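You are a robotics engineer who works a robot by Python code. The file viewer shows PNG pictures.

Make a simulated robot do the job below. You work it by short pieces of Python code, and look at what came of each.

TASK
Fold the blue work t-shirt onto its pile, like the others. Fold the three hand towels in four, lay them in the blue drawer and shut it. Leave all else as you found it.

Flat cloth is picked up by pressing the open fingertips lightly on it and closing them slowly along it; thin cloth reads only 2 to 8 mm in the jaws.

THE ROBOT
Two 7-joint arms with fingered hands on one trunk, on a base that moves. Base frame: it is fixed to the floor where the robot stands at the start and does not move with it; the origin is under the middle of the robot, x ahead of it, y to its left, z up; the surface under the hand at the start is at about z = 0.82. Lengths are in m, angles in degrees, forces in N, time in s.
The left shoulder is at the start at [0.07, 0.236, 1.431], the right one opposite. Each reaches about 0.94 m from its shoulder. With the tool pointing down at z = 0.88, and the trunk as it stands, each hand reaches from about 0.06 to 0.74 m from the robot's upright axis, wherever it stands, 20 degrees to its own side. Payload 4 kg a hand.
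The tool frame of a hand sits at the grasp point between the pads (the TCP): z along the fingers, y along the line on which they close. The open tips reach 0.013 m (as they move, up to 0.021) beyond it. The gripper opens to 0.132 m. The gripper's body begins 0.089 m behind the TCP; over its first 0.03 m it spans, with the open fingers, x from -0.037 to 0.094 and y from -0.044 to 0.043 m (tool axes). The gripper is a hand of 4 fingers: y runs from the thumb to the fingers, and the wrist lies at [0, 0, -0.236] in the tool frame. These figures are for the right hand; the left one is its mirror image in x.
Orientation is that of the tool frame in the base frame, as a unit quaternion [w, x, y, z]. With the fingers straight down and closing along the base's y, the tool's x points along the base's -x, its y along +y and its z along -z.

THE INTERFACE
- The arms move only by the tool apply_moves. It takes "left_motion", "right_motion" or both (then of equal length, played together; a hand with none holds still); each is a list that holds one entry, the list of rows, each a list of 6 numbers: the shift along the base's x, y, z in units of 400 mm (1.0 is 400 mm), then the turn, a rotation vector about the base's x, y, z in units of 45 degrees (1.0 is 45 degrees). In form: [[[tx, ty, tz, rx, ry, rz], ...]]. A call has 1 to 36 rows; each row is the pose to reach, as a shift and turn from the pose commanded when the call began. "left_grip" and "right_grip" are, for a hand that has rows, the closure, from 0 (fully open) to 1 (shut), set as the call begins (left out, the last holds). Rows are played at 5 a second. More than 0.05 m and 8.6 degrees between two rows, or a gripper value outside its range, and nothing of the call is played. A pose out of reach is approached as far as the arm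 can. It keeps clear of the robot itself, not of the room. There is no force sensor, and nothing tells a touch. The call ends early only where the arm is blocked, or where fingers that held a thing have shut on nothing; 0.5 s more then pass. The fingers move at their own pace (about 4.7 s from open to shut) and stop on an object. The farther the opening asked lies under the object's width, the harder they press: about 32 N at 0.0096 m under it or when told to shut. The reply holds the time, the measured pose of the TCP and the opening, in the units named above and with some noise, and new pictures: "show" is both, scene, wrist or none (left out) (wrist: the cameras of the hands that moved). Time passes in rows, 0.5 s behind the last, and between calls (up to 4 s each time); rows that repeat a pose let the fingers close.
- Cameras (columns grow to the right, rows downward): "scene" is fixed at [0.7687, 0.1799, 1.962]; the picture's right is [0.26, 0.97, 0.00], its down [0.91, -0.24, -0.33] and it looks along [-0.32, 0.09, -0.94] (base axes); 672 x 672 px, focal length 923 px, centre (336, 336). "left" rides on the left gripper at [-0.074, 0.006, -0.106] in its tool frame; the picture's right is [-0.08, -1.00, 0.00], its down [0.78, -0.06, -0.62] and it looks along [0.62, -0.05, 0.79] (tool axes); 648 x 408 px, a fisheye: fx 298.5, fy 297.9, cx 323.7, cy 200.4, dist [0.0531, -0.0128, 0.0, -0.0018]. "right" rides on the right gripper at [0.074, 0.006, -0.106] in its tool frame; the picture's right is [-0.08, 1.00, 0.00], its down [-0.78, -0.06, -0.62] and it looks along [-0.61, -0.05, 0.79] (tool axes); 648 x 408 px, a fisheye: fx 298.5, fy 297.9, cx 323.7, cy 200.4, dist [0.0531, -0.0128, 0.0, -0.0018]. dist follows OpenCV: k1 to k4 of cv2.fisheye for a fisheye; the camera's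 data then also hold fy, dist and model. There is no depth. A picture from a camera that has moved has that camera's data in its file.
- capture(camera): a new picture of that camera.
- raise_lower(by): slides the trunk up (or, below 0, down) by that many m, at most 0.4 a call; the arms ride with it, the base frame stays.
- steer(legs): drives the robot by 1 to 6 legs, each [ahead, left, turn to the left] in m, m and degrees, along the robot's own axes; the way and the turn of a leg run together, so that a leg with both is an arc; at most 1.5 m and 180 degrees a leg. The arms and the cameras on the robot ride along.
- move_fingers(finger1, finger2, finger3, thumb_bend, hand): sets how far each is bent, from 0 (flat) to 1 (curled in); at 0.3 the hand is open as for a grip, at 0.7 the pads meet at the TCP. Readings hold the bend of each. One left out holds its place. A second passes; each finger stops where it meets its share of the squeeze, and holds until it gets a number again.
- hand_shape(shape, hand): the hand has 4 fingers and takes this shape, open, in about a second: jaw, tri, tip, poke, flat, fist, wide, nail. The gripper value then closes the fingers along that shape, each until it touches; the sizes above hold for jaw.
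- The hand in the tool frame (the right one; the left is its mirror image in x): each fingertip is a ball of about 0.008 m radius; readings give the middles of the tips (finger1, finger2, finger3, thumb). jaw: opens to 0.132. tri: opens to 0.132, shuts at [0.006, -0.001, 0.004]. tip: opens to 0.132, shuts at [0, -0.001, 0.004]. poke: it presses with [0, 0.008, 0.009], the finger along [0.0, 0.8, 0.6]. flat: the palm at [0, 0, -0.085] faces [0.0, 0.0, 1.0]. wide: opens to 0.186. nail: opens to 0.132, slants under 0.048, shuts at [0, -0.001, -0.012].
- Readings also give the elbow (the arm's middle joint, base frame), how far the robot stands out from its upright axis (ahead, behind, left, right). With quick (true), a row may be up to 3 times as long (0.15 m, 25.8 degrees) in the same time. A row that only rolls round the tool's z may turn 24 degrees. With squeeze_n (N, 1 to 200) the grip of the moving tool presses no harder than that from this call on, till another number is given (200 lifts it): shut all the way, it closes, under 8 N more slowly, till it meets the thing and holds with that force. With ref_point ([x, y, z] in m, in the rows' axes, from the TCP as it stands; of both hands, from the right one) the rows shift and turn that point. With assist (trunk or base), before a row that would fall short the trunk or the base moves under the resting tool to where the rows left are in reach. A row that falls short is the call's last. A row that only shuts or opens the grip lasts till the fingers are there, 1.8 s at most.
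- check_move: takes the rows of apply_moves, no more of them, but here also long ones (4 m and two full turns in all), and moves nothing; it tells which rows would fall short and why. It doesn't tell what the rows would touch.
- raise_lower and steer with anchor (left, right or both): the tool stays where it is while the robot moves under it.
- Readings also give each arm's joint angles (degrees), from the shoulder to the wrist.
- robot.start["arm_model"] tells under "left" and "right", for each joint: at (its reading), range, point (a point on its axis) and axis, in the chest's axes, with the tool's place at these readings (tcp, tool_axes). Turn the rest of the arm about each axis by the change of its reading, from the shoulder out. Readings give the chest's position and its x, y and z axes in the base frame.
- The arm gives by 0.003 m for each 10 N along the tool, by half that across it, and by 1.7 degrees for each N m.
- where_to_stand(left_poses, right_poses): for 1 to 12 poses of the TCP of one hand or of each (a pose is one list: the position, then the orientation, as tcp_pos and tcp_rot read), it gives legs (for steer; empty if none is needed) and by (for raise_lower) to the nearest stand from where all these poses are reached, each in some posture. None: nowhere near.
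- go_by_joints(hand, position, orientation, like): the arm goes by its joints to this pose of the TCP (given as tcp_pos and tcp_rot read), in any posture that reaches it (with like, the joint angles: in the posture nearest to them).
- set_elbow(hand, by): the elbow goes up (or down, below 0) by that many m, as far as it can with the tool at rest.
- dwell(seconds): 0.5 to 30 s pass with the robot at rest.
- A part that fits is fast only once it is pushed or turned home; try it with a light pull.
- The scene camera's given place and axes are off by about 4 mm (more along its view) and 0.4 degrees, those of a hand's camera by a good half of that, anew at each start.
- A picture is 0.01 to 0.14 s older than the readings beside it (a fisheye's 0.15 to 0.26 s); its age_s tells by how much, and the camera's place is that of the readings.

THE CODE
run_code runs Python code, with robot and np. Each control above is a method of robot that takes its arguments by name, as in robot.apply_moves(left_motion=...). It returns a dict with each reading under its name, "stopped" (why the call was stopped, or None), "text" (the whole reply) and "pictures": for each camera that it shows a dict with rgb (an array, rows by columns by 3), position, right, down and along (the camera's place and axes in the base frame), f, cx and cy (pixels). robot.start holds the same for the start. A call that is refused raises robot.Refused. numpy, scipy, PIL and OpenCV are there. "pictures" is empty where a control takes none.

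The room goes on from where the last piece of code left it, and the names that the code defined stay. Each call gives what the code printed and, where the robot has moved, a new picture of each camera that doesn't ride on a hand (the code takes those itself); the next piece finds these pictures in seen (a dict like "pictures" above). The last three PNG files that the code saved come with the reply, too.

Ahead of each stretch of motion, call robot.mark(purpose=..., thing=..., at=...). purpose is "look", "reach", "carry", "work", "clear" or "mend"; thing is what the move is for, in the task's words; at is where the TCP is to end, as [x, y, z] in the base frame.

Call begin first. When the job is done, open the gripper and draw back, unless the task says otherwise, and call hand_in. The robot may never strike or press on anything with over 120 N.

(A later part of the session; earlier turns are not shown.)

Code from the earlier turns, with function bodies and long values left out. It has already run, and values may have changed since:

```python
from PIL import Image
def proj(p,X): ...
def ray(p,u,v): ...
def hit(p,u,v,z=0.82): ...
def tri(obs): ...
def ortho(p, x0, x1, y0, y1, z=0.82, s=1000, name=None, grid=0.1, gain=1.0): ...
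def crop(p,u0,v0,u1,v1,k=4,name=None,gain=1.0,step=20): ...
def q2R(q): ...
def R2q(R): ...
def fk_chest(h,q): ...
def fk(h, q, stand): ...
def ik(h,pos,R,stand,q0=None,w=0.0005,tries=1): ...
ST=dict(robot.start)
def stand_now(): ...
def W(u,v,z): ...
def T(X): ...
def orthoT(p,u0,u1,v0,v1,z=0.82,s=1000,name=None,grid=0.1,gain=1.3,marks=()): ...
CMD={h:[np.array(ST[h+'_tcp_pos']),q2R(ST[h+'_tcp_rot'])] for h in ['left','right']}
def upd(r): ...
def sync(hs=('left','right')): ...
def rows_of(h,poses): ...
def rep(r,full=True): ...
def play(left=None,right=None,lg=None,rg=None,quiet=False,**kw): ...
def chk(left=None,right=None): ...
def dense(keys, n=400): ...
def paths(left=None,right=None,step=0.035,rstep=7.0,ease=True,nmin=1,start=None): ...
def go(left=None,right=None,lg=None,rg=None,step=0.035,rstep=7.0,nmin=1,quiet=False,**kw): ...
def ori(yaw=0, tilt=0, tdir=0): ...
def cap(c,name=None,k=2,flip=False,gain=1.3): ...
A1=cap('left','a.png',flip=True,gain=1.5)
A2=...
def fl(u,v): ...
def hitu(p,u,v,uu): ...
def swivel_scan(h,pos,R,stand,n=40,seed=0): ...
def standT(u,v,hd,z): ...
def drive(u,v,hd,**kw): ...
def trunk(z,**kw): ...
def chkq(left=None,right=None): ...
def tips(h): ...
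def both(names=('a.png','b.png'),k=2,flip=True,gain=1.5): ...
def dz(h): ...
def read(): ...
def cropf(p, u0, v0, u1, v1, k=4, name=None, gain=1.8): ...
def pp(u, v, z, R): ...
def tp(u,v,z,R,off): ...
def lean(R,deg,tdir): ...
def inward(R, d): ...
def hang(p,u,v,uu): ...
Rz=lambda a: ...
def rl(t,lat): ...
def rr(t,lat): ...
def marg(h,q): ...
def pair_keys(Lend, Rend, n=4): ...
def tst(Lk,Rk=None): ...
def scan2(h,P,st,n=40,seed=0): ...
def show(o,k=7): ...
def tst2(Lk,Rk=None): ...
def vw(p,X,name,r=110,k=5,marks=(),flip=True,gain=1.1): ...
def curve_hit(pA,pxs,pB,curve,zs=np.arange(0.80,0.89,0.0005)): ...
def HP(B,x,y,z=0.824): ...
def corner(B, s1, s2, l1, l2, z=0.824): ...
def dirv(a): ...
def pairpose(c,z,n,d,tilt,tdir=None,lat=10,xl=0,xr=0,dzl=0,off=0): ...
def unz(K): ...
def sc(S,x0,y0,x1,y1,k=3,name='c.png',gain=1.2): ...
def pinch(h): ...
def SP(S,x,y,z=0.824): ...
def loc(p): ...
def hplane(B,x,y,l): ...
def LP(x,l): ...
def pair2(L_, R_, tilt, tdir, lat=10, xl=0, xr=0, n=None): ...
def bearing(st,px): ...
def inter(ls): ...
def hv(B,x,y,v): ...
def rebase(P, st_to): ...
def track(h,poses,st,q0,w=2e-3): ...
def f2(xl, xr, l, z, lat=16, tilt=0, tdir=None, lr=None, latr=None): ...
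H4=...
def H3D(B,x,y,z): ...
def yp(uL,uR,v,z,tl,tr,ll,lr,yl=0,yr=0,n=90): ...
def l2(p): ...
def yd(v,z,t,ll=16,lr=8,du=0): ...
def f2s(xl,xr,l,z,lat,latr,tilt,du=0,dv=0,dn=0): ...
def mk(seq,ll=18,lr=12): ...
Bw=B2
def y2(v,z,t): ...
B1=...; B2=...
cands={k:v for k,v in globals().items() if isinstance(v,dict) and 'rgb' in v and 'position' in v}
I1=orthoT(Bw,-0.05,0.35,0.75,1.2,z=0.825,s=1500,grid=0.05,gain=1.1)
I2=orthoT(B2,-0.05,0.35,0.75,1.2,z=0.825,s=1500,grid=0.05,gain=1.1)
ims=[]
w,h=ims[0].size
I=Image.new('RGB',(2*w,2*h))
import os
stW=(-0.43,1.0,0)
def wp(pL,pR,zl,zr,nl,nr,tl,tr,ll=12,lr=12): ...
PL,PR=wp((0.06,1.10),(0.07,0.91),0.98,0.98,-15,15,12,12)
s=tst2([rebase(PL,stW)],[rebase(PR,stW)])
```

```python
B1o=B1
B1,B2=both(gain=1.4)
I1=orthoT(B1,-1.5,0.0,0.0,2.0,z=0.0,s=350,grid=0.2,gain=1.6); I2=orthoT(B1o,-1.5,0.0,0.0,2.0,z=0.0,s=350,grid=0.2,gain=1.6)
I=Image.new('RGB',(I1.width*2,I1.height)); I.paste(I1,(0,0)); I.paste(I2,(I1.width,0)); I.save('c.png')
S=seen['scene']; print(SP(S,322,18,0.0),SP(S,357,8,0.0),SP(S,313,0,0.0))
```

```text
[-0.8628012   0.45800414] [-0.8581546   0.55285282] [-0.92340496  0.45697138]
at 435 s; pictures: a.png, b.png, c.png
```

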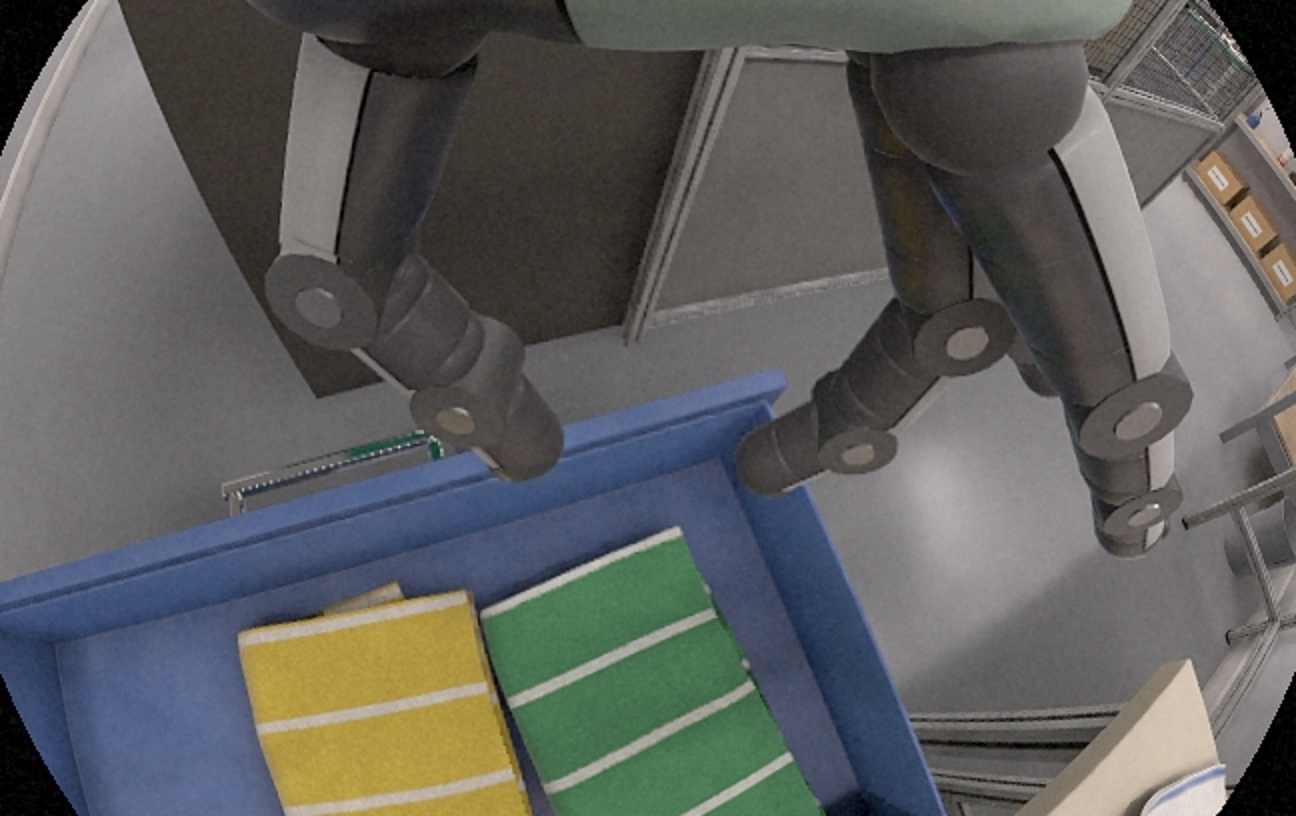

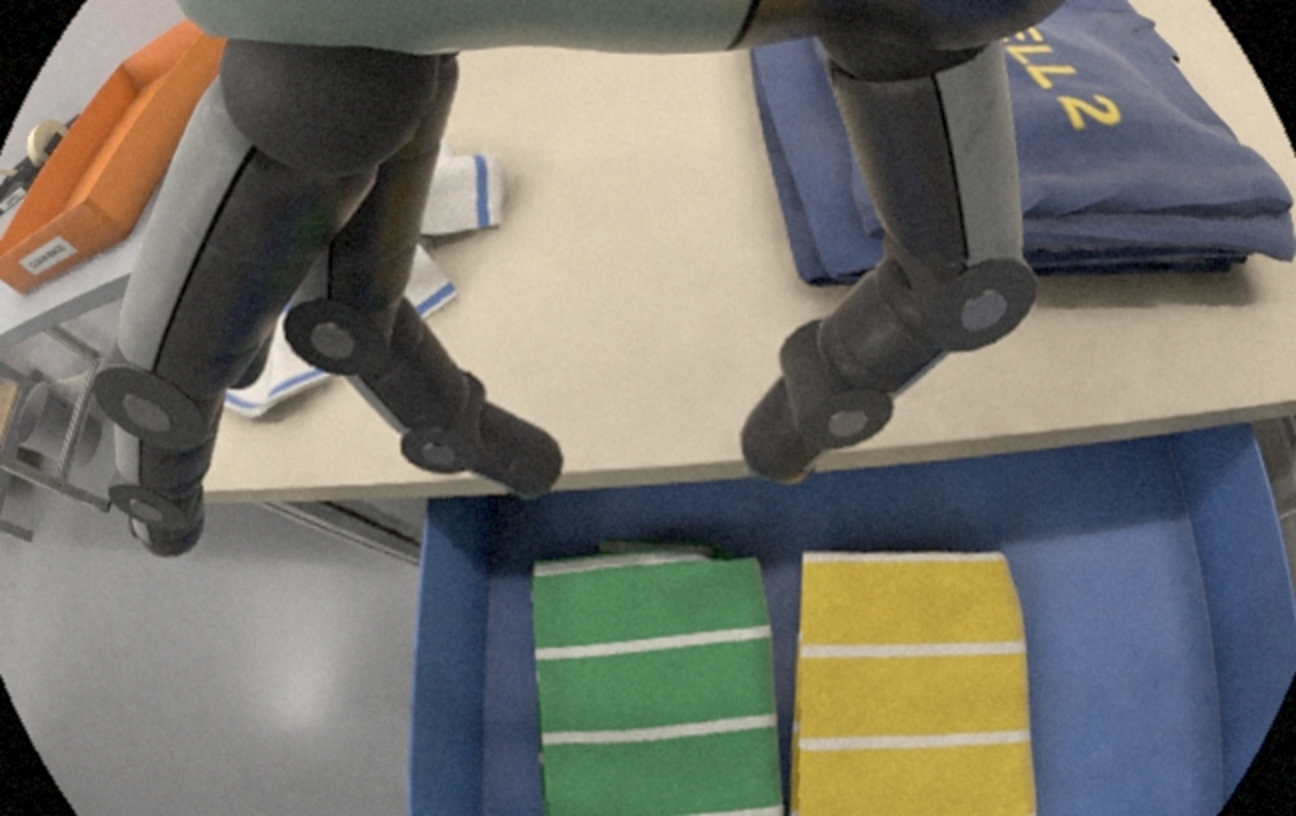

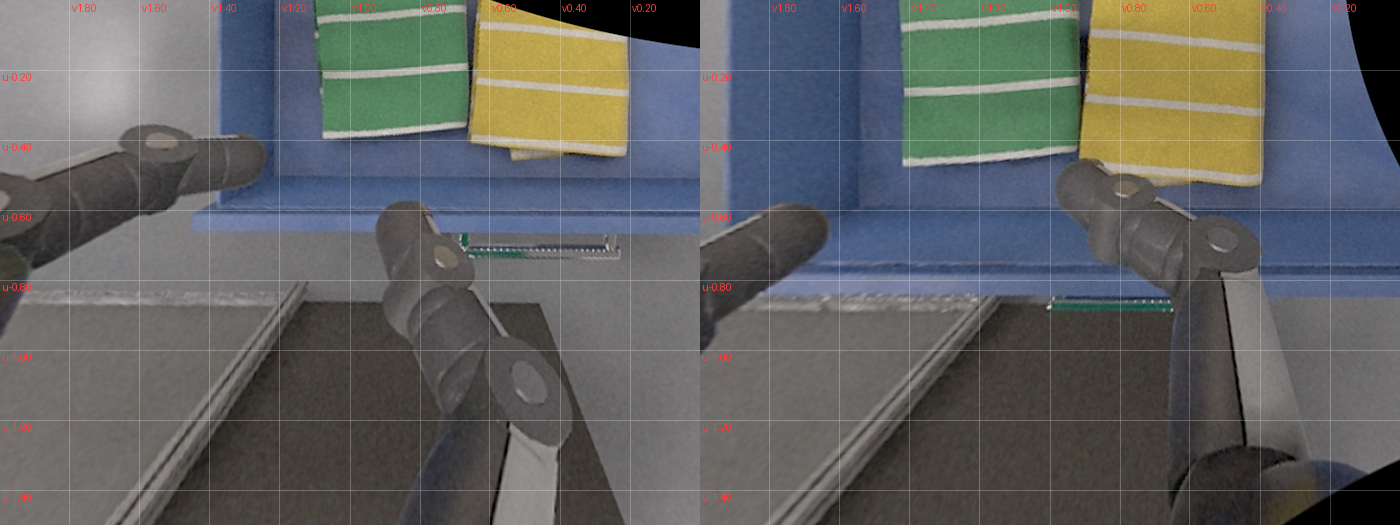

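```python
print('lower corner',H3D(B1,397,583,0.686),H3D(B1,325,612,0.686))
for z in (0.695,0.705,0.715): print(z,'top corner',H3D(B1,468,590,z),'fold end',H3D(B1,238,633,z),'far edge',H3D(B1,515,770,z), 'R:',H3D(B2,803,553,z),H3D(B2,1005,556,z))
print('near wall floor',H3D(B1,57,643,0.683),H3D(B1,82,810,0.683),H3D(B2,1212,650,0.683))
vw(B1,(-0.27,0.63,0.70),'c.png',r=85,k=7,gain=1.3)
vw(B2,(-0.12,0.69,0.70),'b.png',r=100,k=6,gain=1.3)
print(T(B1['position']),T(B2['position']))
```

```text
lower corner [-0.312  0.645  0.686] [-0.307  0.59   0.686]
0.695 top corner [-0.292  0.691  0.695] fold end [-0.307  0.527  0.695] far edge [-0.17   0.682  0.695] R: [-0.042  0.67   0.695] [-0.059  0.527  0.695]
0.705 top corner [-0.29   0.692  0.705] fold end [-0.305  0.531  0.705] far edge [-0.171  0.682  0.705] R: [-0.044  0.67   0.705] [-0.061  0.531  0.705]
0.715 top corner [-0.289  0.692  0.715] fold end [-0.303  0.536  0.715] far edge [-0.173  0.683  0.715] R: [-0.046  0.671  0.715] [-0.062  0.536  0.715]
near wall floor [-0.334  0.352  0.683] [-0.207  0.342  0.683] [-0.157  0.352  0.683]
[-0.22574224  0.70982201  1.1019    ] [-0.11996504  0.69912231  1.1035    ]
at 435 s; pictures: c.png, b.png
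```

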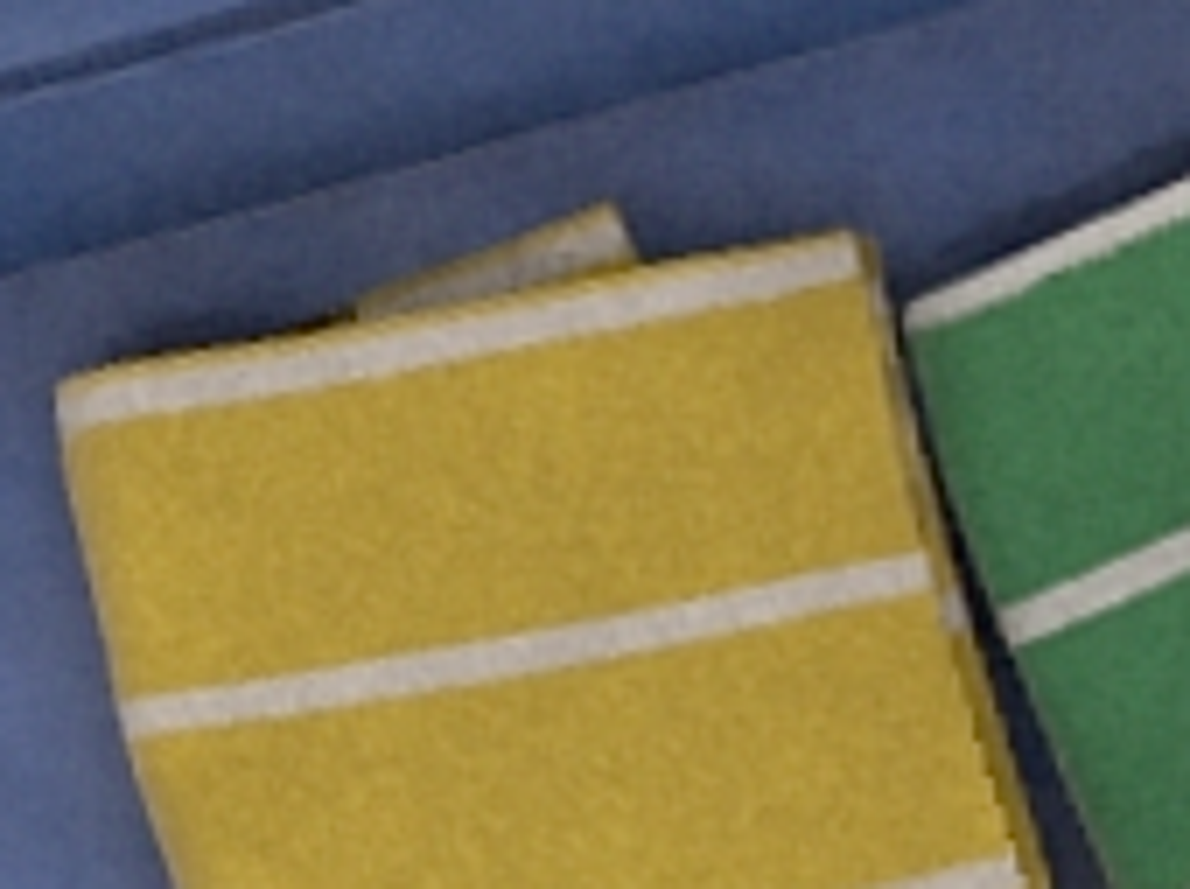

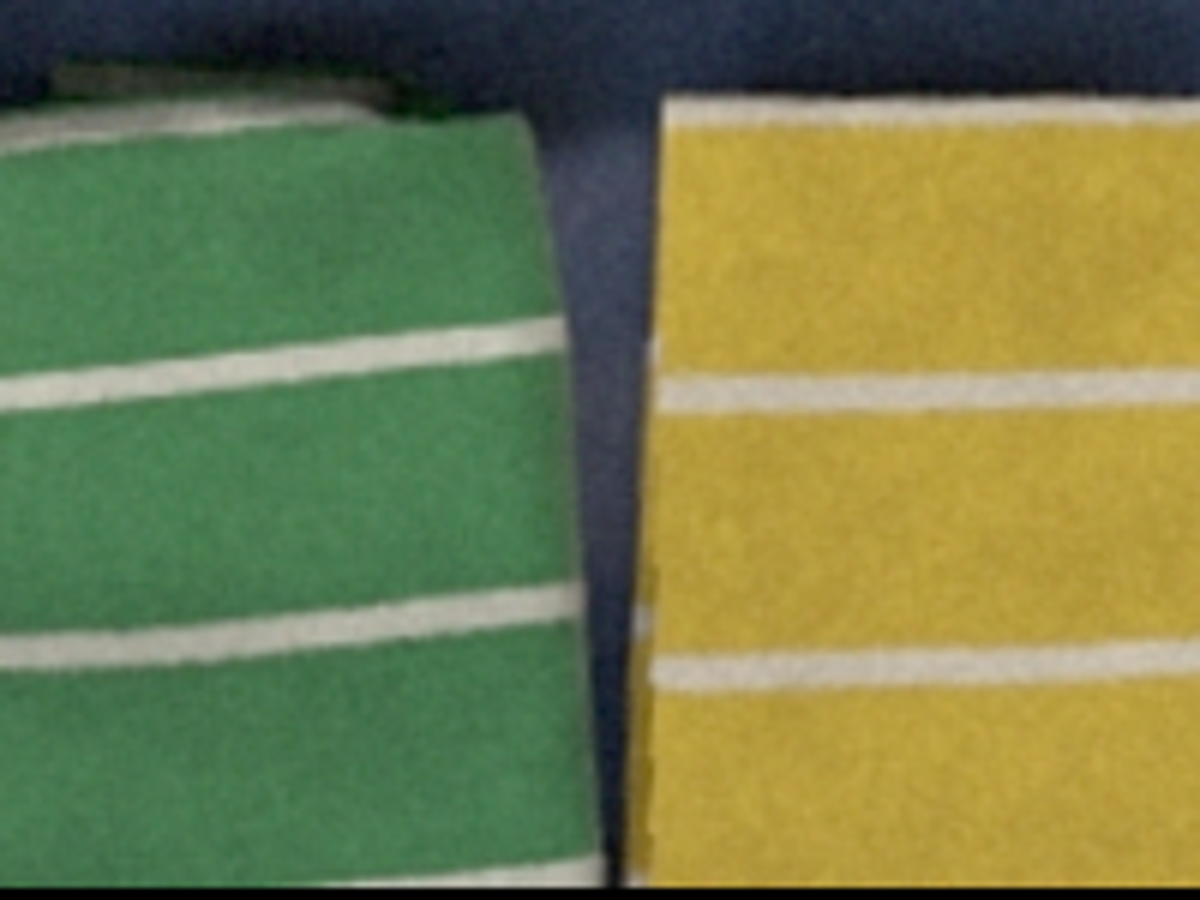

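```python
def drive2(pts,**kw):
    x,y,h=ST['robot x, y, heading']; legs=[]
    for u,v,hd in pts:
        p=W(u,v,0)[:2]; d=p-[x,y]; dh=6.8+hd-h
        a=np.radians(h+dh/2); k=1 if abs(dh)<1e-3 else np.radians(dh/2)/np.sin(np.radians(dh/2))
        legs.append([float(k*(d[0]*np.cos(a)+d[1]*np.sin(a))),float(k*(-d[0]*np.sin(a)+d[1]*np.cos(a))),float(dh)])
        x,y,h=p[0],p[1],6.8+hd
    r=robot.steer(legs=legs,**kw); upd(r); sync(); rep(r)
    x,y,h=ST['robot x, y, heading']; print(' legs',np.round(legs,3).tolist(),'stand uv',T([x,y,0]).round(3),round(h-6.8,1))
    if r['stopped']: print(r['text'][:500])
    return r
r=drive2([(-0.445,0.32,2),(-0.435,1.0,0)])
B1,B2=both(gain=1.2)
```

```text
t=442.1 stopped=None
 L uvz=[0.0357 1.118  0.9854] err_mm=[0. 0. 0.] 0.0deg w=0.0383 q=[3.6, -4.8, -15.7, 107.4, 39.7, -102.9, -39.1] elb=[-0.33  1.21  1.12]
 R uvz=[0.0498 0.926  0.9859] err_mm=[0. 0. 0.] 0.0deg w=0.0399 q=[54.9, 37.0, -73.7, 101.3, -70.1, -26.7, 125.1] elb=[-0.12  0.59  1.3 ]
 base=[-0.3957, 1.128, 8.0] chest z=1.4595 out=[0.61, 0.29, 0.3, 0.5]
 legs [[-0.105, 0.19, -77.1], [0.022, 0.68, -2.0]] stand uv [-0.453  1.008  0.   ] 1.2
at 442 s; pictures: scene, a.png, b.png
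```

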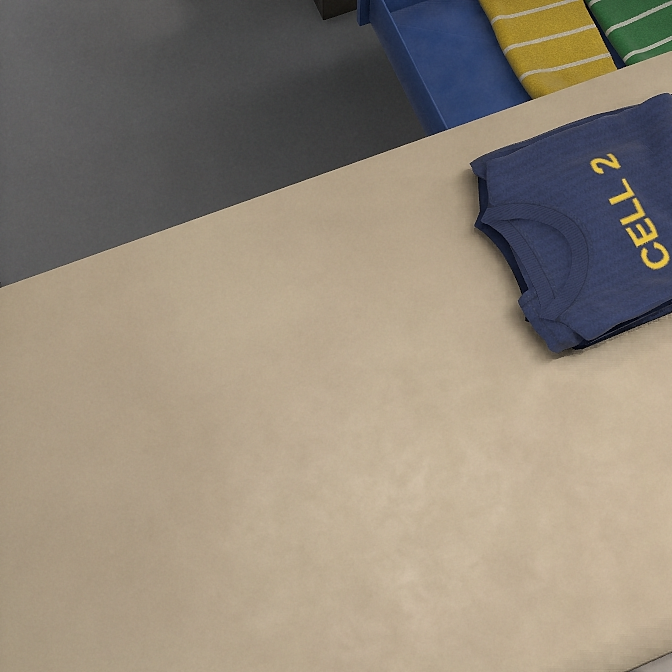

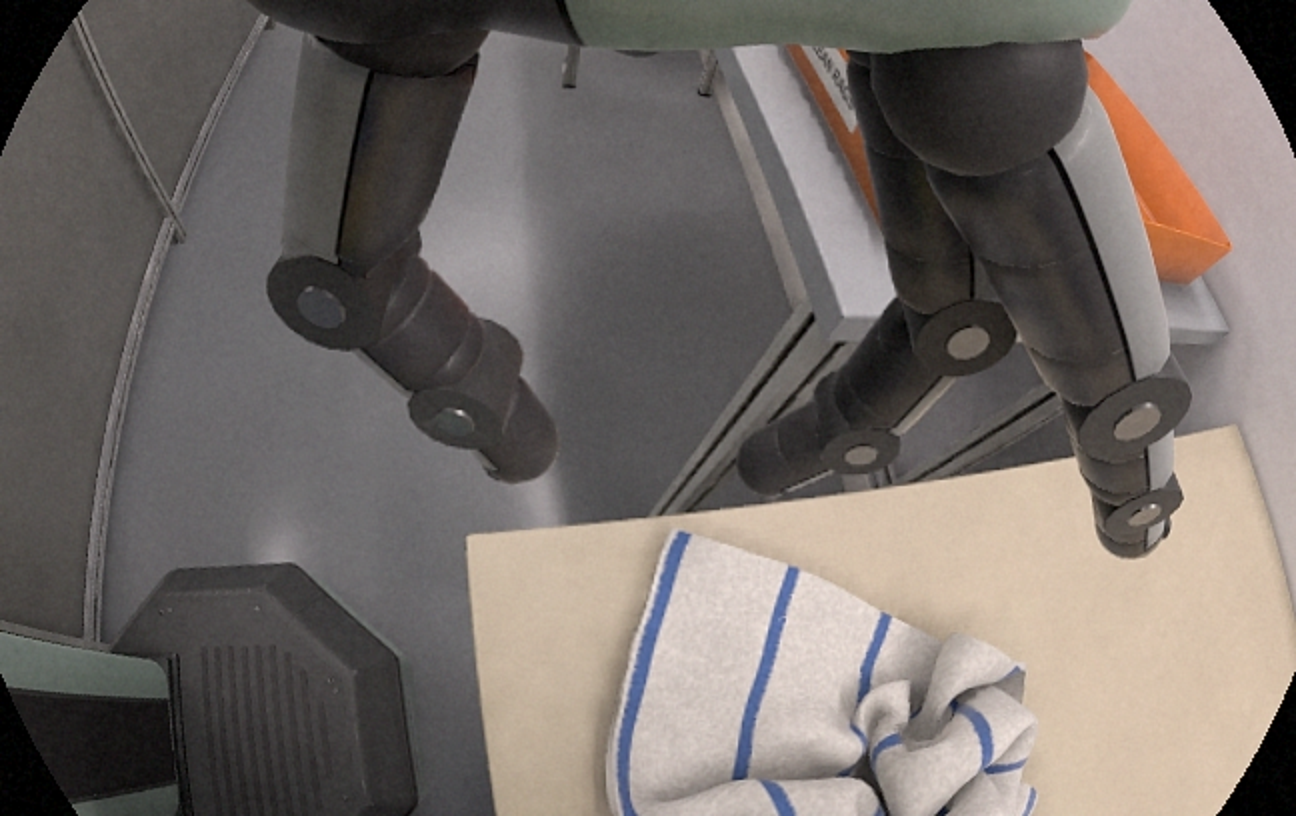

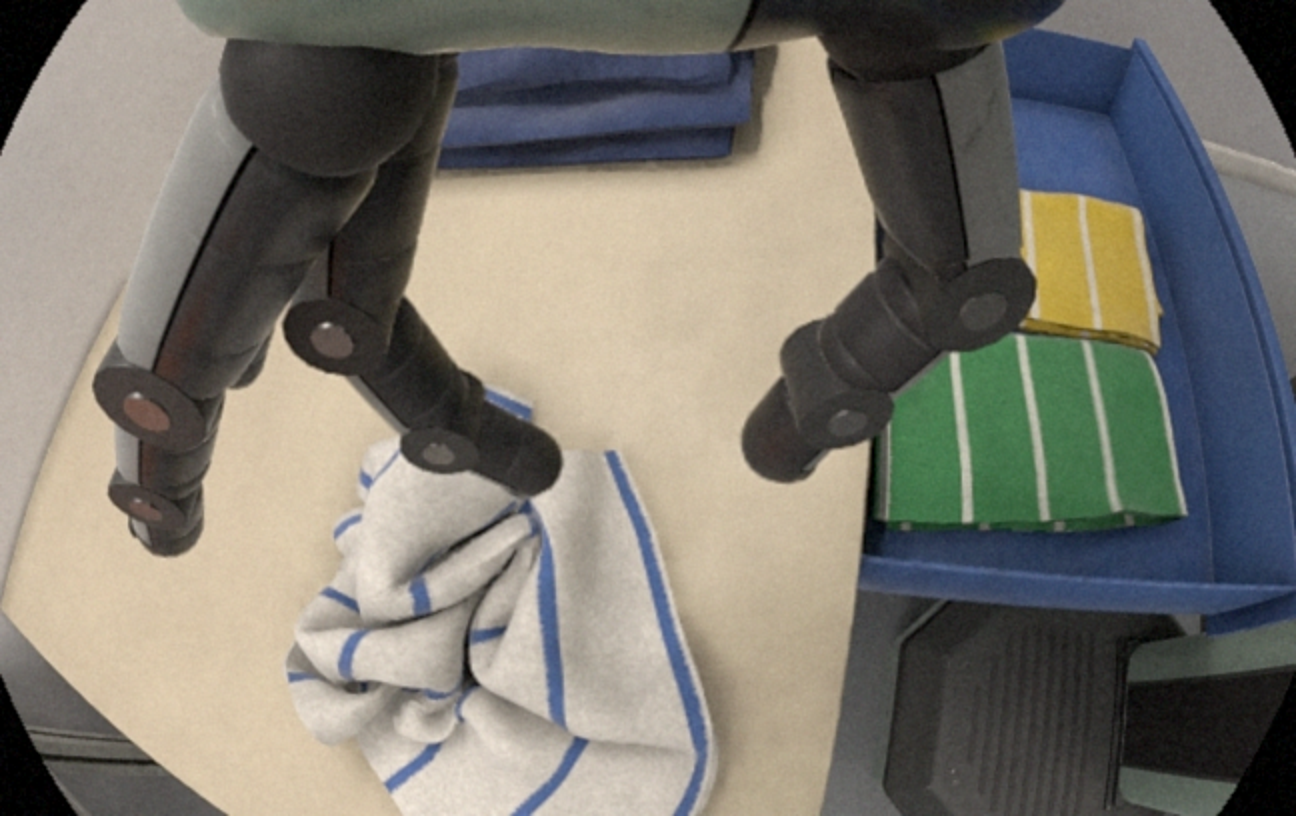

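```python
print('table corner',H3D(B1,467,537,0.82),H3D(B1,494,810,0.82),H3D(B1,1235,426,0.82),'R',H3D(B2,822,810,0.82),H3D(B2,866,500,0.82))
for z in (0.823,0.835):
    CB=corner(B1,(674,534),(643,620),(690,532),(790,564),z)
    CA=corner(B2,(618,452),(655,530),(607,450),(562,451),z)
W1,W2=B1,B2
I1=orthoT(B1,-0.05,0.35,0.78,1.2,z=0.825,s=1500,grid=0.05,gain=1.0); I2=orthoT(B2,-0.05,0.35,0.78,1.2,z=0.825,s=1500,grid=0.05,gain=1.0)
I=Image.new('RGB',(I1.width*2,I1.height)); I.paste(I1,(0,0)); I.paste(I2,(I1.width,0)); I.save('c.png')
# stripe 2 meeting the pleat, seen by both cameras
for a,b in (((742,777),(581,740)),((862,700),(436,746))):
    X,e=tri([(B1,*fl(*a)),(B2,*fl(*b))]); print(T(X).round(3),e)
```

```text
table corner [-0.015  1.141  0.82 ] [-0.017  1.015  0.82 ] [0.717 1.136 0.82 ] R [-0.017  1.026  0.82 ] [-0.018  0.88   0.82 ]
corner [0.0862 1.1347] edge dir -119.4 side dir -25.8
corner [0.1105 0.8706] edge dir 126.2 side dir 9.0
corner [0.0827 1.1321] edge dir -119.4 side dir -25.8
corner [0.1066 0.8748] edge dir 126.2 side dir 9.0
[0.092 1.013 0.837] [array([-0.3,  0.1]), array([-0.3, -0. ])]
[0.155 1.035 0.846] [array([-1.5,  0.5]), array([-1.6, -0.3])]
at 442 s; pictures: c.png
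```

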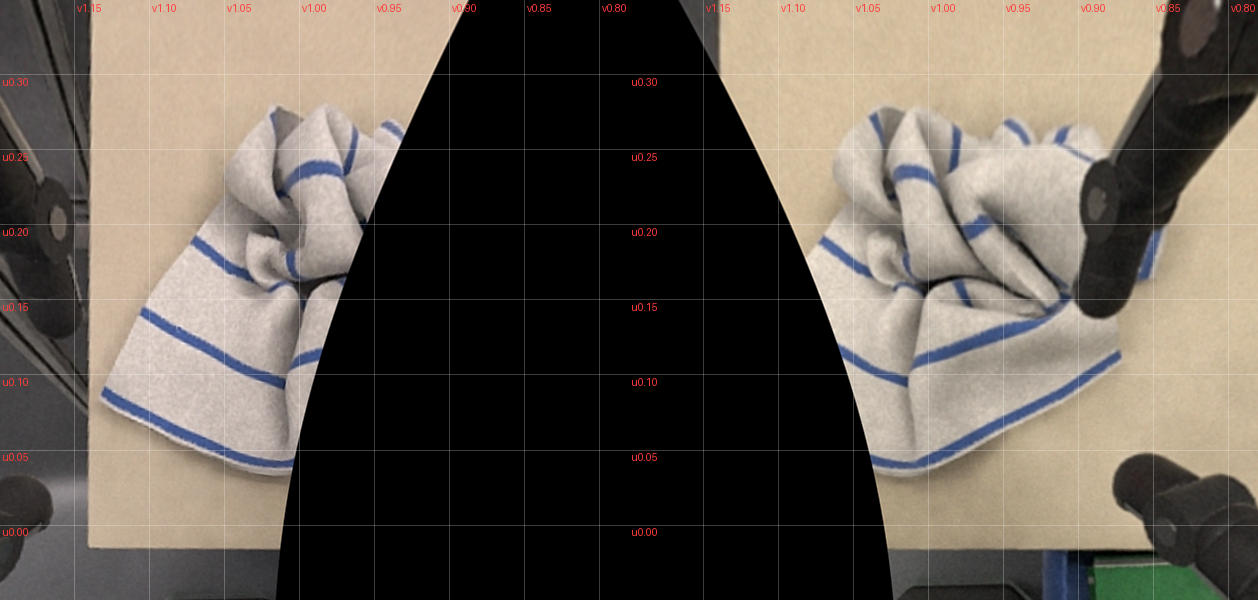

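```python
ims=[];backs={}
for k,Pp in (('A1',A1),('A2',A2),('H4',H4),('W2',W2)):
    backs[k]=vw(Pp,(0.13,0.90,0.84),'t.png',r=32 if k!='W2' else 64,k=10 if k!='W2' else 5,flip=True,gain=1.4,marks=[(0.110,0.871,0.823)]); ims.append(Image.open('t.png').copy())
w,h=ims[0].size; print(w,h)
I=Image.new('RGB',(2*w,2*h))
for i,m in enumerate(ims): I.paste(m,((i%2)*w,(i//2)*h))
I.save('c.png'); os.remove('t.png')
```

```text
640 480
at 442 s; pictures: c.png
```

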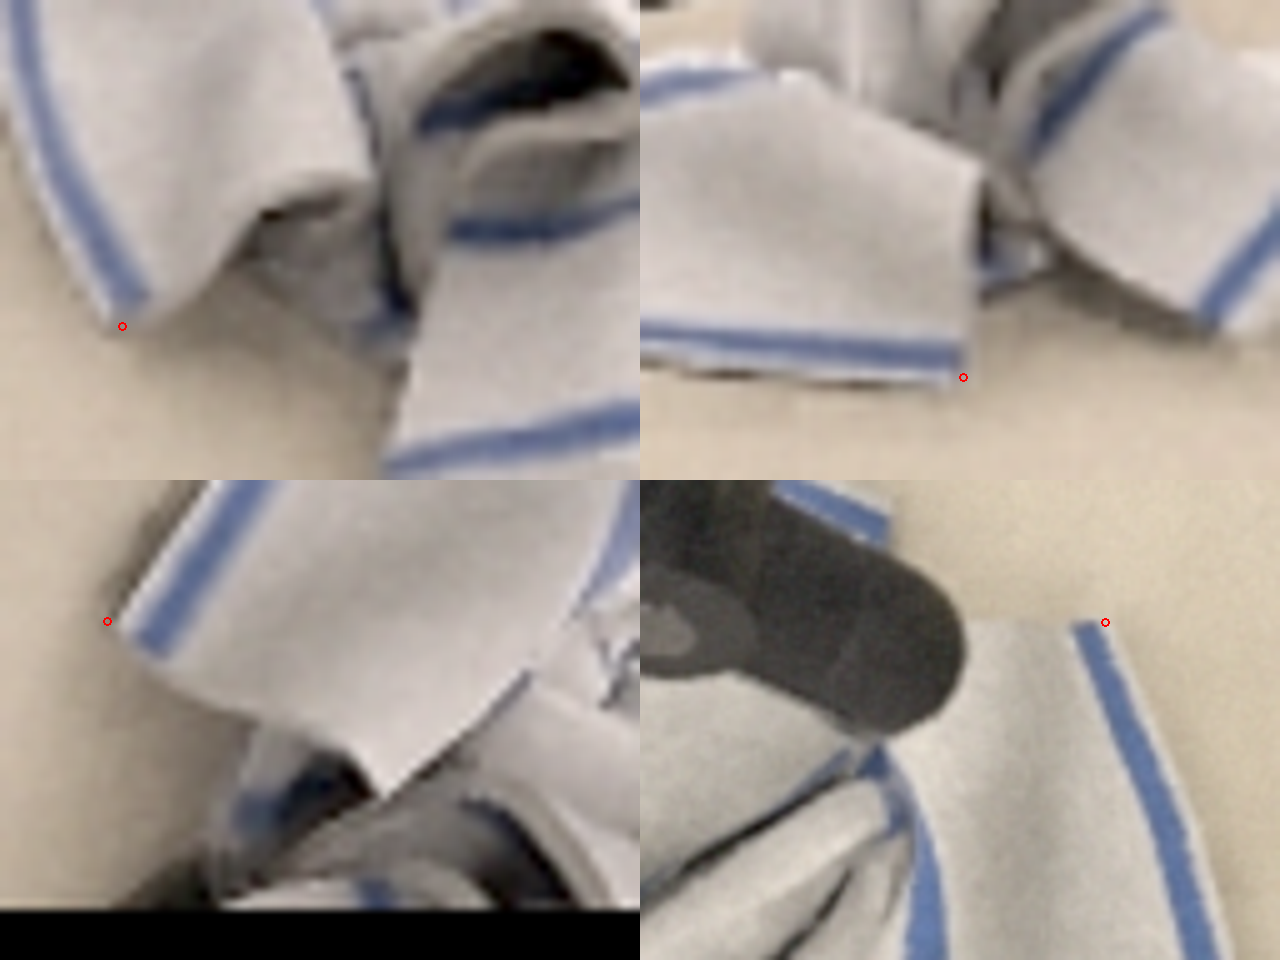

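```python
o={'A1':(0,0),'A2':(640,0),'H4':(0,480),'W2':(640,480)}; PP={'A1':A1,'A2':A2,'H4':H4,'W2':W2}
def ob(k,x,y): return (PP[k],*backs[k](x-o[k][0],y-o[k][1]))
for nm,obs in (('corner',[ob('A1',112,332),ob('A2',958,380),ob('H4',118,632),ob('W2',1103,622)]),
               ('peak',[ob('A1',365,190),ob('A2',982,165),ob('H4',385,795)]),
               ('shoulder',[ob('A1',262,212),ob('H4',338,745)]),
               ('low stripe end',[ob('A1',365,345),ob('A2',1000,285),ob('H4',232,825)])):
    X,e=tri(obs); print(nm,T(X).round(3),e)
for k,x,y in (('A1',235,262),('A1',300,310),('A1',365,350),('H4',252,735),('H4',225,815)): print(k,T(hit(*ob(k,x,y),0.823)).round(3))
X,e=tri([(W1,*fl(765,783)),(W2,*fl(561,722))]); print('stripe2 on hump',T(X).round(3),e)
```

```text
corner [0.11  0.871 0.823] [array([-1. ,  0.6]), array([-0.5,  0.3]), array([1.1, 1.1]), array([-0.5, -0.2])]
peak [0.138 0.899 0.852] [array([-0.9,  0.6]), array([-0.1,  0.6]), array([1.6, 1.1])]
shoulder [0.125 0.88  0.853] [array([-1.7,  2.2]), array([2.9, 0.8])]
low stripe end [0.149 0.906 0.822] [array([-1.2,  0.1]), array([-0.8,  0.8]), array([1.1, 2.5])]
A1 [0.12  0.911 0.823]
A1 [0.134 0.904 0.823]
A1 [0.148 0.9   0.823]
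H4 [0.14  0.912 0.823]
H4 [0.151 0.906 0.823]
stripe2 on hump [0.102 1.008 0.836] [array([-0.7,  0.2]), array([-0.7, -0.1])]
at 442 s; pictures: none, as the robot has not moved
```

```python
print(ST['right_fingertips'],ST['left_fingertips'],ST['right_bend'])
thR=np.array(ST['right_fingertips'][3])
def RR(n,t,l=10): return lean(lean(ori(n-90),l,n+90),t,n)
def RL(n,t,l=10): return lean(lean(ori(n-90),l,n-90),t,n)
def thumbR(u,v,z,n,t,l=10): return tp(u,v,z,RR(n,t,l),thR)
Lk=[pp(0.098,1.103,0.88,RL(-22,8)),pp(0.1035,1.100,0.856,RL(-22,6))]
Rk=[thumbR(0.098,0.892,0.885,-16,19),thumbR(0.108,0.890,0.858,-18,20)]
s=tst2(Lk,Rk); print(s)
if 'every' in s:
    r=go(Lk,Rk,step=0.03)
    print(tips('right').round(3)); print(tips('left').round(3))
    B1,B2=both(gain=1.1)
```

```text
[[0.0232, 0.1013, -0.0125], [-0.0002, 0.0277, 0.0044], [-0.023, 0.1019, -0.0121], [0.0001, -0.0282, 0.0036]] [[-0.0225, 0.1029, -0.0114], [0.0002, 0.0271, 0.0052], [0.0226, 0.103, -0.0119], [-0.0001, -0.0297, 0.0036]] [0.02, 0.58, 0.01, 0.58]
left hand would fall short: row 3, 4, 5, 6, 7 (row 3: the arm would meet the robot's body; short by 0.018 m and 1.0 degrees)
at 442 s; pictures: scene
```

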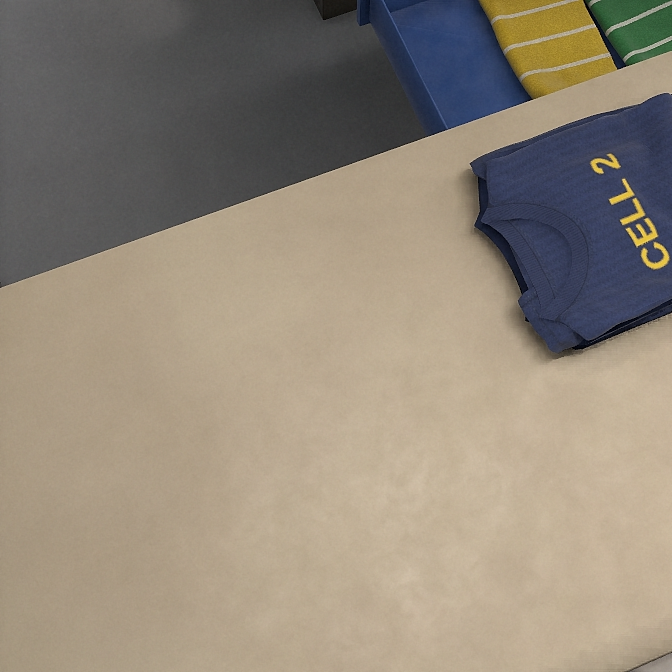

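```python
st=stand_now()
print('now'); show(scan2('left',tuple(CMD['left']),st,n=40),10)
print('target'); show(scan2('left',Lk[-1],st,n=40),10)
for t,l,n in ((14,10,-22),(14,16,-22),(8,18,-22),(8,18,-15),(18,14,-15)):
    print(t,l,n,tst([pp(0.085,1.108,0.90,RL(n,t+4,l)),pp(0.1035,1.100,0.856,RL(n,t,l)),pp(0.1035,1.100,0.829,RL(n,t,l))],None))
```

```text
now
   12 [   4.   -4.  -16.  107.   42. -103.  -41.] [-0.33  1.2   1.12]
   8 [   9.    2.  -25.  104.   66. -107.  -54.] [-0.3   1.24  1.12]
   7 [  10.    3.  -27.  103.   71. -108.  -56.] [-0.3   1.25  1.12]
   7 [  11.    4.  -28.  103.   72. -108.  -57.] [-0.29  1.25  1.12]
   2 [   2.  -21.   10.  108.  -26. -102.   -2.] [-0.34  1.12  1.14]
   4 [ 41.  35. -54. 101. -80. -34. 119.] [-0.18  1.42  1.25]
   7 [ 45.  37. -60. 102. -77. -32. 121.] [-0.17  1.43  1.26]
   12 [ 51.  39. -70. 103. -72. -28. 123.] [-0.16  1.44  1.29]
   14 [ 53.  39. -72. 103. -70. -27. 124.] [-0.15  1.44  1.29]
   24 [ 66.  41. -91. 105. -60. -21. 129.] [-0.13  1.45  1.35]
target
   11 [ 16. -12.   0.  71.   4. -85. -24.] [-0.26  1.17  1.14]
   10 [ 16. -13.  -0.  70.  12. -85. -32.] [-0.26  1.16  1.14]
   19 [ 21.  -4.  -0.  64. -48. -80.  26.] [-0.23  1.21  1.15]
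   6 [ 19. -17.   1.  66.  39. -82. -58.] [-0.24  1.14  1.16]
   4 [ 21. -19.   3.  64.  48. -80. -68.] [-0.23  1.13  1.17]
   14 [ 37.  13. -39.  56. -70. -46.  72.] [-0.16  1.3   1.2 ]
   16 [ 43.  17. -55.  57. -68. -34.  81.] [-0.14  1.32  1.22]
   18 [ 47.  18. -64.  58. -66. -28.  87.] [-0.13  1.32  1.24]
   21 [ 51.  19. -74.  59. -63. -21.  92.] [-0.12  1.33  1.26]
   26 [ 57.  20. -87.  61. -58. -13.  99.] [-0.1   1.33  1.28]
   2 [  82.    9. -145.   69.  -23.   12.  138.] [-0.05  1.28  1.39]
14 10 -22 left hand would fall short: row 2, 3, 4, 5, 6 (row 2: the arm would meet the robot's body; short by 0.011 m and 1.0 degrees; another posture of the arm reaches the last pose; with assist the robot looks for a place from which the rows are in reach)
14 16 -22 left hand would fall short: row 2, 3, 4, 5, 6 (row 2: the arm would meet the robot's body; short by 0.011 m and 1.0 degrees; another posture of the arm reaches the last pose; with assist the robot looks for a place from which the rows are in reach)
8 18 -22 left hand would fall short: row 2, 3, 4, 5, 6 (row 2: the arm would meet the robot's body; short by 0.01 m and 1.0 degrees; another posture of the arm reaches the last pose; with assist the robot looks for a place from which the rows are in reach)
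8 18 -15 left hand would fall short: row 2, 3, 4, 5, 6 (row 2: the arm would meet the robot's body; short by 0.011 m and 1.0 degrees; another posture of the arm reaches the last pose; with assist the robot looks for a place from which the rows are in reach)
18 14 -15 left hand would fall short: row 2, 3, 4, 5, 6 (row 2: the arm would meet the robot's body; short by 0.031 m and 3.0 degrees; another posture of the arm reaches the last pose; with assist the robot looks for a place from which the rows are in reach)
at 442 s; pictures: scene
```

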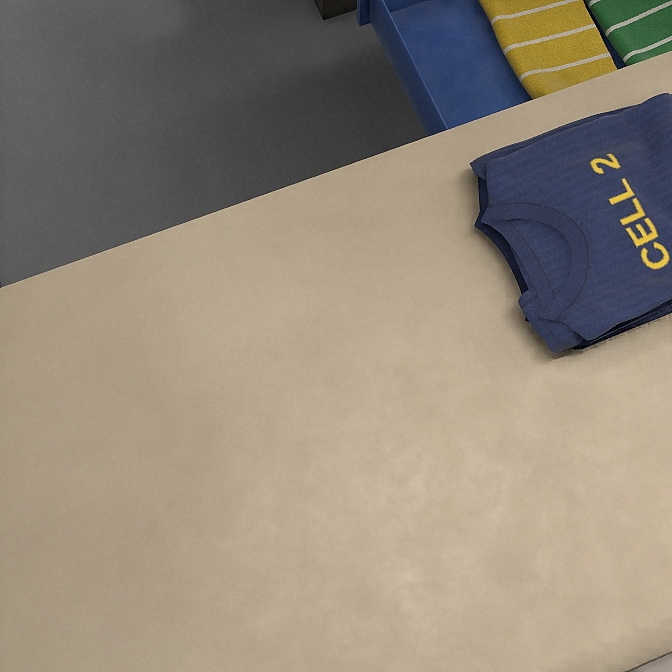

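```python
PLh=pp(0.09,1.106,0.905,RL(-22,9))
o=scan2('left',PLh,st,n=40); show(o,10)
q0=np.array(ST['left_joint angles'])
for tgt in ([40,20,-45,75,-72,-42,90],[22,0,-10,80,-55,-80,45]):
    q1,e=ik('left',PLh[0],PLh[1],st,np.array(tgt,float),w=2e-3); print(q1.round(0),e)
    for s_ in np.linspace(0,1,7):
        f=fk('left',q0+(q1-q0)*s_,st); print('  ',T(f[0]).round(3))
```

```text
   10 [ 11. -13.   1.  85.  -6. -91. -18.] [-0.29  1.16  1.13]
   11 [ 13. -12.   7.  82. -35. -91.   7.] [-0.28  1.17  1.14]
   12 [ 17. -11.  10.  77. -61. -90.  30.] [-0.25  1.18  1.14]
   11 [ 19.  -8.   9.  74. -73. -87.  43.] [-0.24  1.2   1.15]
   6 [ 19. -17.  -5.  74.  71. -88. -85.] [-0.24  1.14  1.16]
   7 [ 37.  20. -43.  72. -77. -43.  87.] [-0.17  1.34  1.21]
   11 [ 42.  24. -55.  74. -73. -35.  92.] [-0.15  1.36  1.23]
   14 [ 46.  26. -63.  75. -70. -30.  96.] [-0.14  1.37  1.25]
   18 [ 52.  27. -73.  76. -66. -24. 101.] [-0.13  1.38  1.27]
   25 [ 60.  28. -87.  78. -59. -16. 107.] [-0.11  1.38  1.3 ]
   4 [  90.   15. -143.   84.  -23.    5.  139.] [-0.05  1.31  1.44]
[ 38.  21. -46.  73. -76. -40.  89.] 1.5533443960825596e-06
   [0.035 1.114 0.988]
   [0.105 1.117 0.996]
   [0.161 1.095 1.004]
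   [0.19  1.062 0.999]
   [0.185 1.041 0.974]
   [0.148 1.053 0.938]
   [0.09  1.107 0.91 ]
[ 18.  -9.  10.  75. -69. -89.  38.] 2.609343826649506e-05
   [0.035 1.114 0.988]
   [0.06  1.131 0.974]
   [0.08  1.141 0.959]
   [0.095 1.143 0.945]
   [0.102 1.137 0.931]
   [0.1   1.124 0.919]
   [0.09  1.107 0.91 ]
at 442 s; pictures: none, as the robot has not moved
```

```python
def quat(R): q=R.as_quat(); return [float(q[3]),float(q[0]),float(q[1]),float(q[2])]
r=robot.go_by_joints(hand='left',position=[float(x) for x in PLh[0]],orientation=quat(PLh[1]),like=[42,24,-55,74,-73,-35,92]); upd(r); CMD['left']=[PLh[0].copy(),PLh[1]]; rep(r)
Lk=[pp(0.1035,1.100,0.856,RL(-22,6))]
Rk=[thumbR(0.095,0.892,0.89,-16,19),thumbR(0.108,0.890,0.858,-18,20)]
s=tst2(Lk,Rk); print(s)
if 'every' in s:
    r=go(Lk,Rk,step=0.03)
    print(tips('right').round(3)); print(tips('left').round(3))
    B1,B2=both(gain=1.1)
```

```text
t=445.8 stopped=None
 L uvz=[0.0892 1.1073 0.9096] err_mm=[-0.4  0.2 -0.3] 0.1deg w=0.0383 q=[41.9, 23.1, -54.1, 74.7, -73.9, -36.1, 93.1] elb=[-0.16  1.36  1.23]
 R uvz=[0.0501 0.9276 0.986 ] err_mm=[0.3 1.6 0.1] 0.2deg w=0.0399 q=[54.8, 37.0, -73.7, 101.5, -70.1, -26.8, 125.2] elb=[-0.12  0.59  1.3 ]
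 base=[-0.3958, 1.1281, 8.0] chest z=1.4596 out=[0.66, 0.29, 0.43, 0.5]
every row is in reach
t=447.8 stopped=None
 L uvz=[0.103  1.101  0.8608] err_mm=[-0.4 -0.  -0.1] 0.2deg w=0.0383 q=[43.6, 17.1, -57.1, 58.8, -67.4, -33.6, 83.6] elb=[-0.14  1.33  1.23]
 R uvz=[0.1325 0.8829 0.8715] err_mm=[0.6 1.4 0.5] 0.3deg w=0.0403 q=[45.9, 31.2, -77.1, 81.2, -44.0, -43.4, 130.8] elb=[-0.14  0.62  1.25]
 base=[-0.3957, 1.1281, 8.0] chest z=1.4593 out=[0.68, 0.29, 0.4, 0.47]
[[0.224 0.875 0.922]
 [0.159 0.875 0.877]
 [0.213 0.83  0.914]
 [0.109 0.892 0.859]]
[[0.189 1.044 0.887]
 [0.128 1.09  0.859]
 [0.206 1.085 0.88 ]
 [0.076 1.111 0.854]]
at 448 s; pictures: scene, a.png, b.png
```

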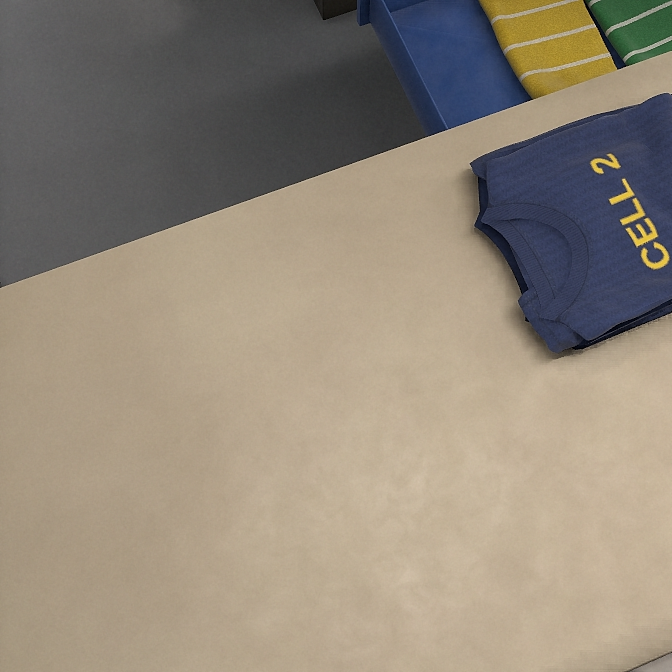

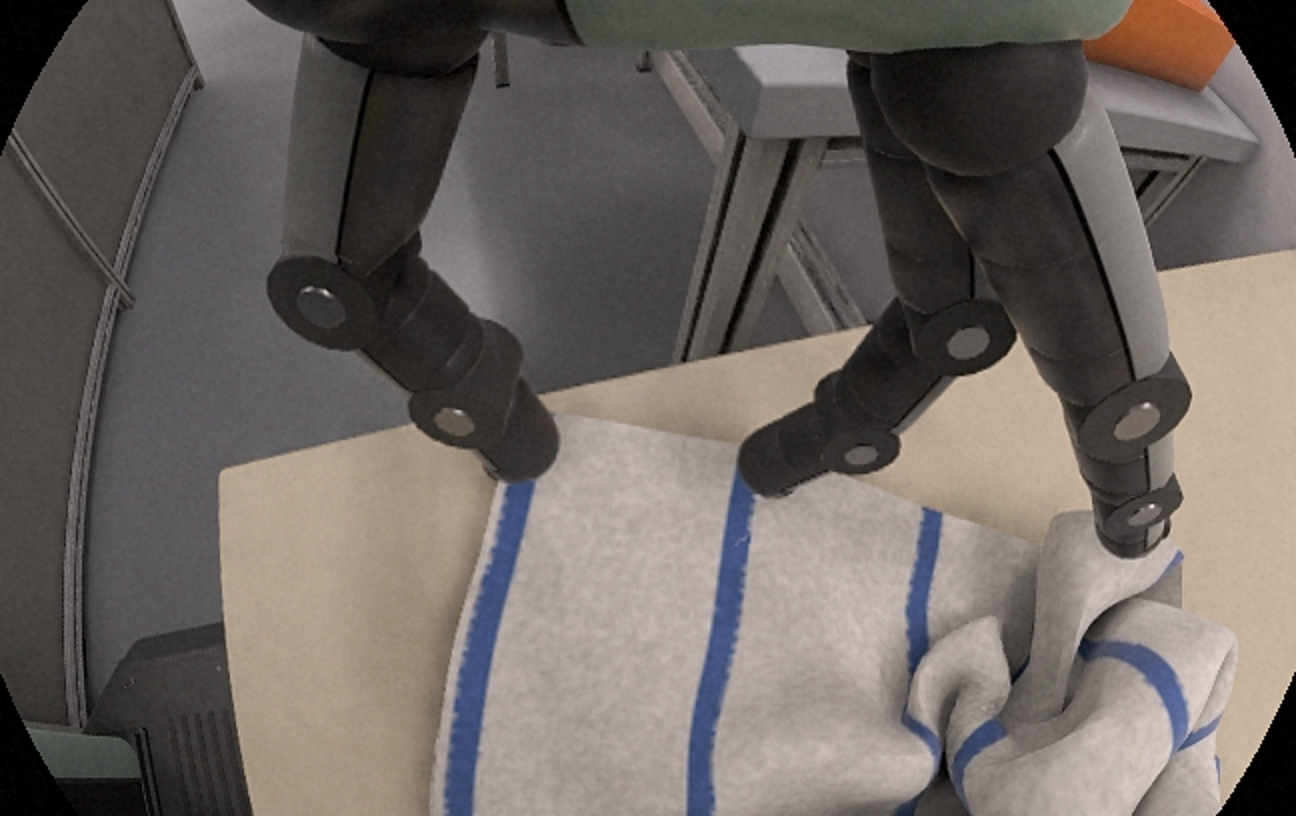

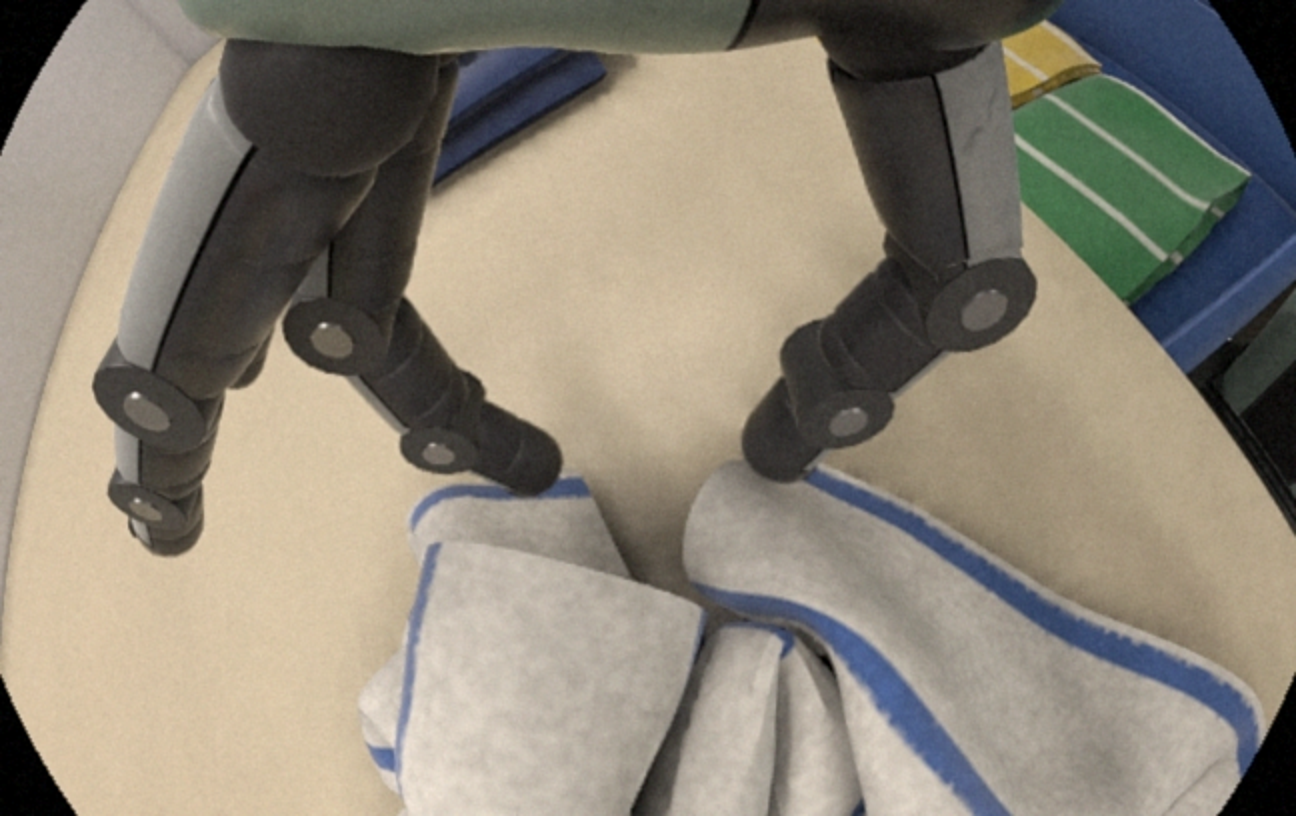

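```python
print(HP(B2,822,467),HP(B2,950,528),HP(B2,1100,612))
robot.mark(purpose='work',thing='white hand towel',at=[float(x) for x in thumbR(0.052,0.868,0.831,-10,18)[0]])
r=go(None,[thumbR(0.109,0.890,0.8315,-18,20)],step=0.012,quiet=True); print(dz('right'),tips('right')[3])
if dz('right')<1.0:
    r=go(None,[thumbR(0.109,0.890,0.8295,-18,20)],step=0.012,quiet=True); print(dz('right'),tips('right')[3])
zc=T(CMD['right'][0]+CMD['right'][1].apply(thR))[2]
r=go(None,[thumbR(0.052,0.868,zc,-10,19)],step=0.012)
print(tips('right').round(3))
B1,B2=both(gain=1.1)
```

```text
[0.09721128 0.88836383] [0.07615867 0.92131637] [0.05343209 0.96177676]
1.9398498670988307 [0.10720322 0.89279333 0.83426176]
t=450.7 stopped=None
 L uvz=[0.103  1.1016 0.8611] err_mm=[-0.4  0.6  0.2] 0.2deg w=0.0383 q=[43.7, 17.1, -57.1, 58.7, -67.4, -33.5, 83.6] elb=[-0.14  1.33  1.23]
 R uvz=[0.0782 0.8653 0.8466] err_mm=[1.2 2.5 2.6] 0.4deg w=0.0386 q=[43.1, 37.8, -82.3, 88.1, -37.4, -40.0, 123.3] elb=[-0.17  0.59  1.25]
 base=[-0.3957, 1.1281, 8.0] chest z=1.4593 out=[0.67, 0.29, 0.4, 0.5]
[[0.171 0.87  0.895]
 [0.105 0.861 0.851]
 [0.166 0.824 0.887]
 [0.053 0.871 0.833]]
at 451 s; pictures: scene, a.png, b.png
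```

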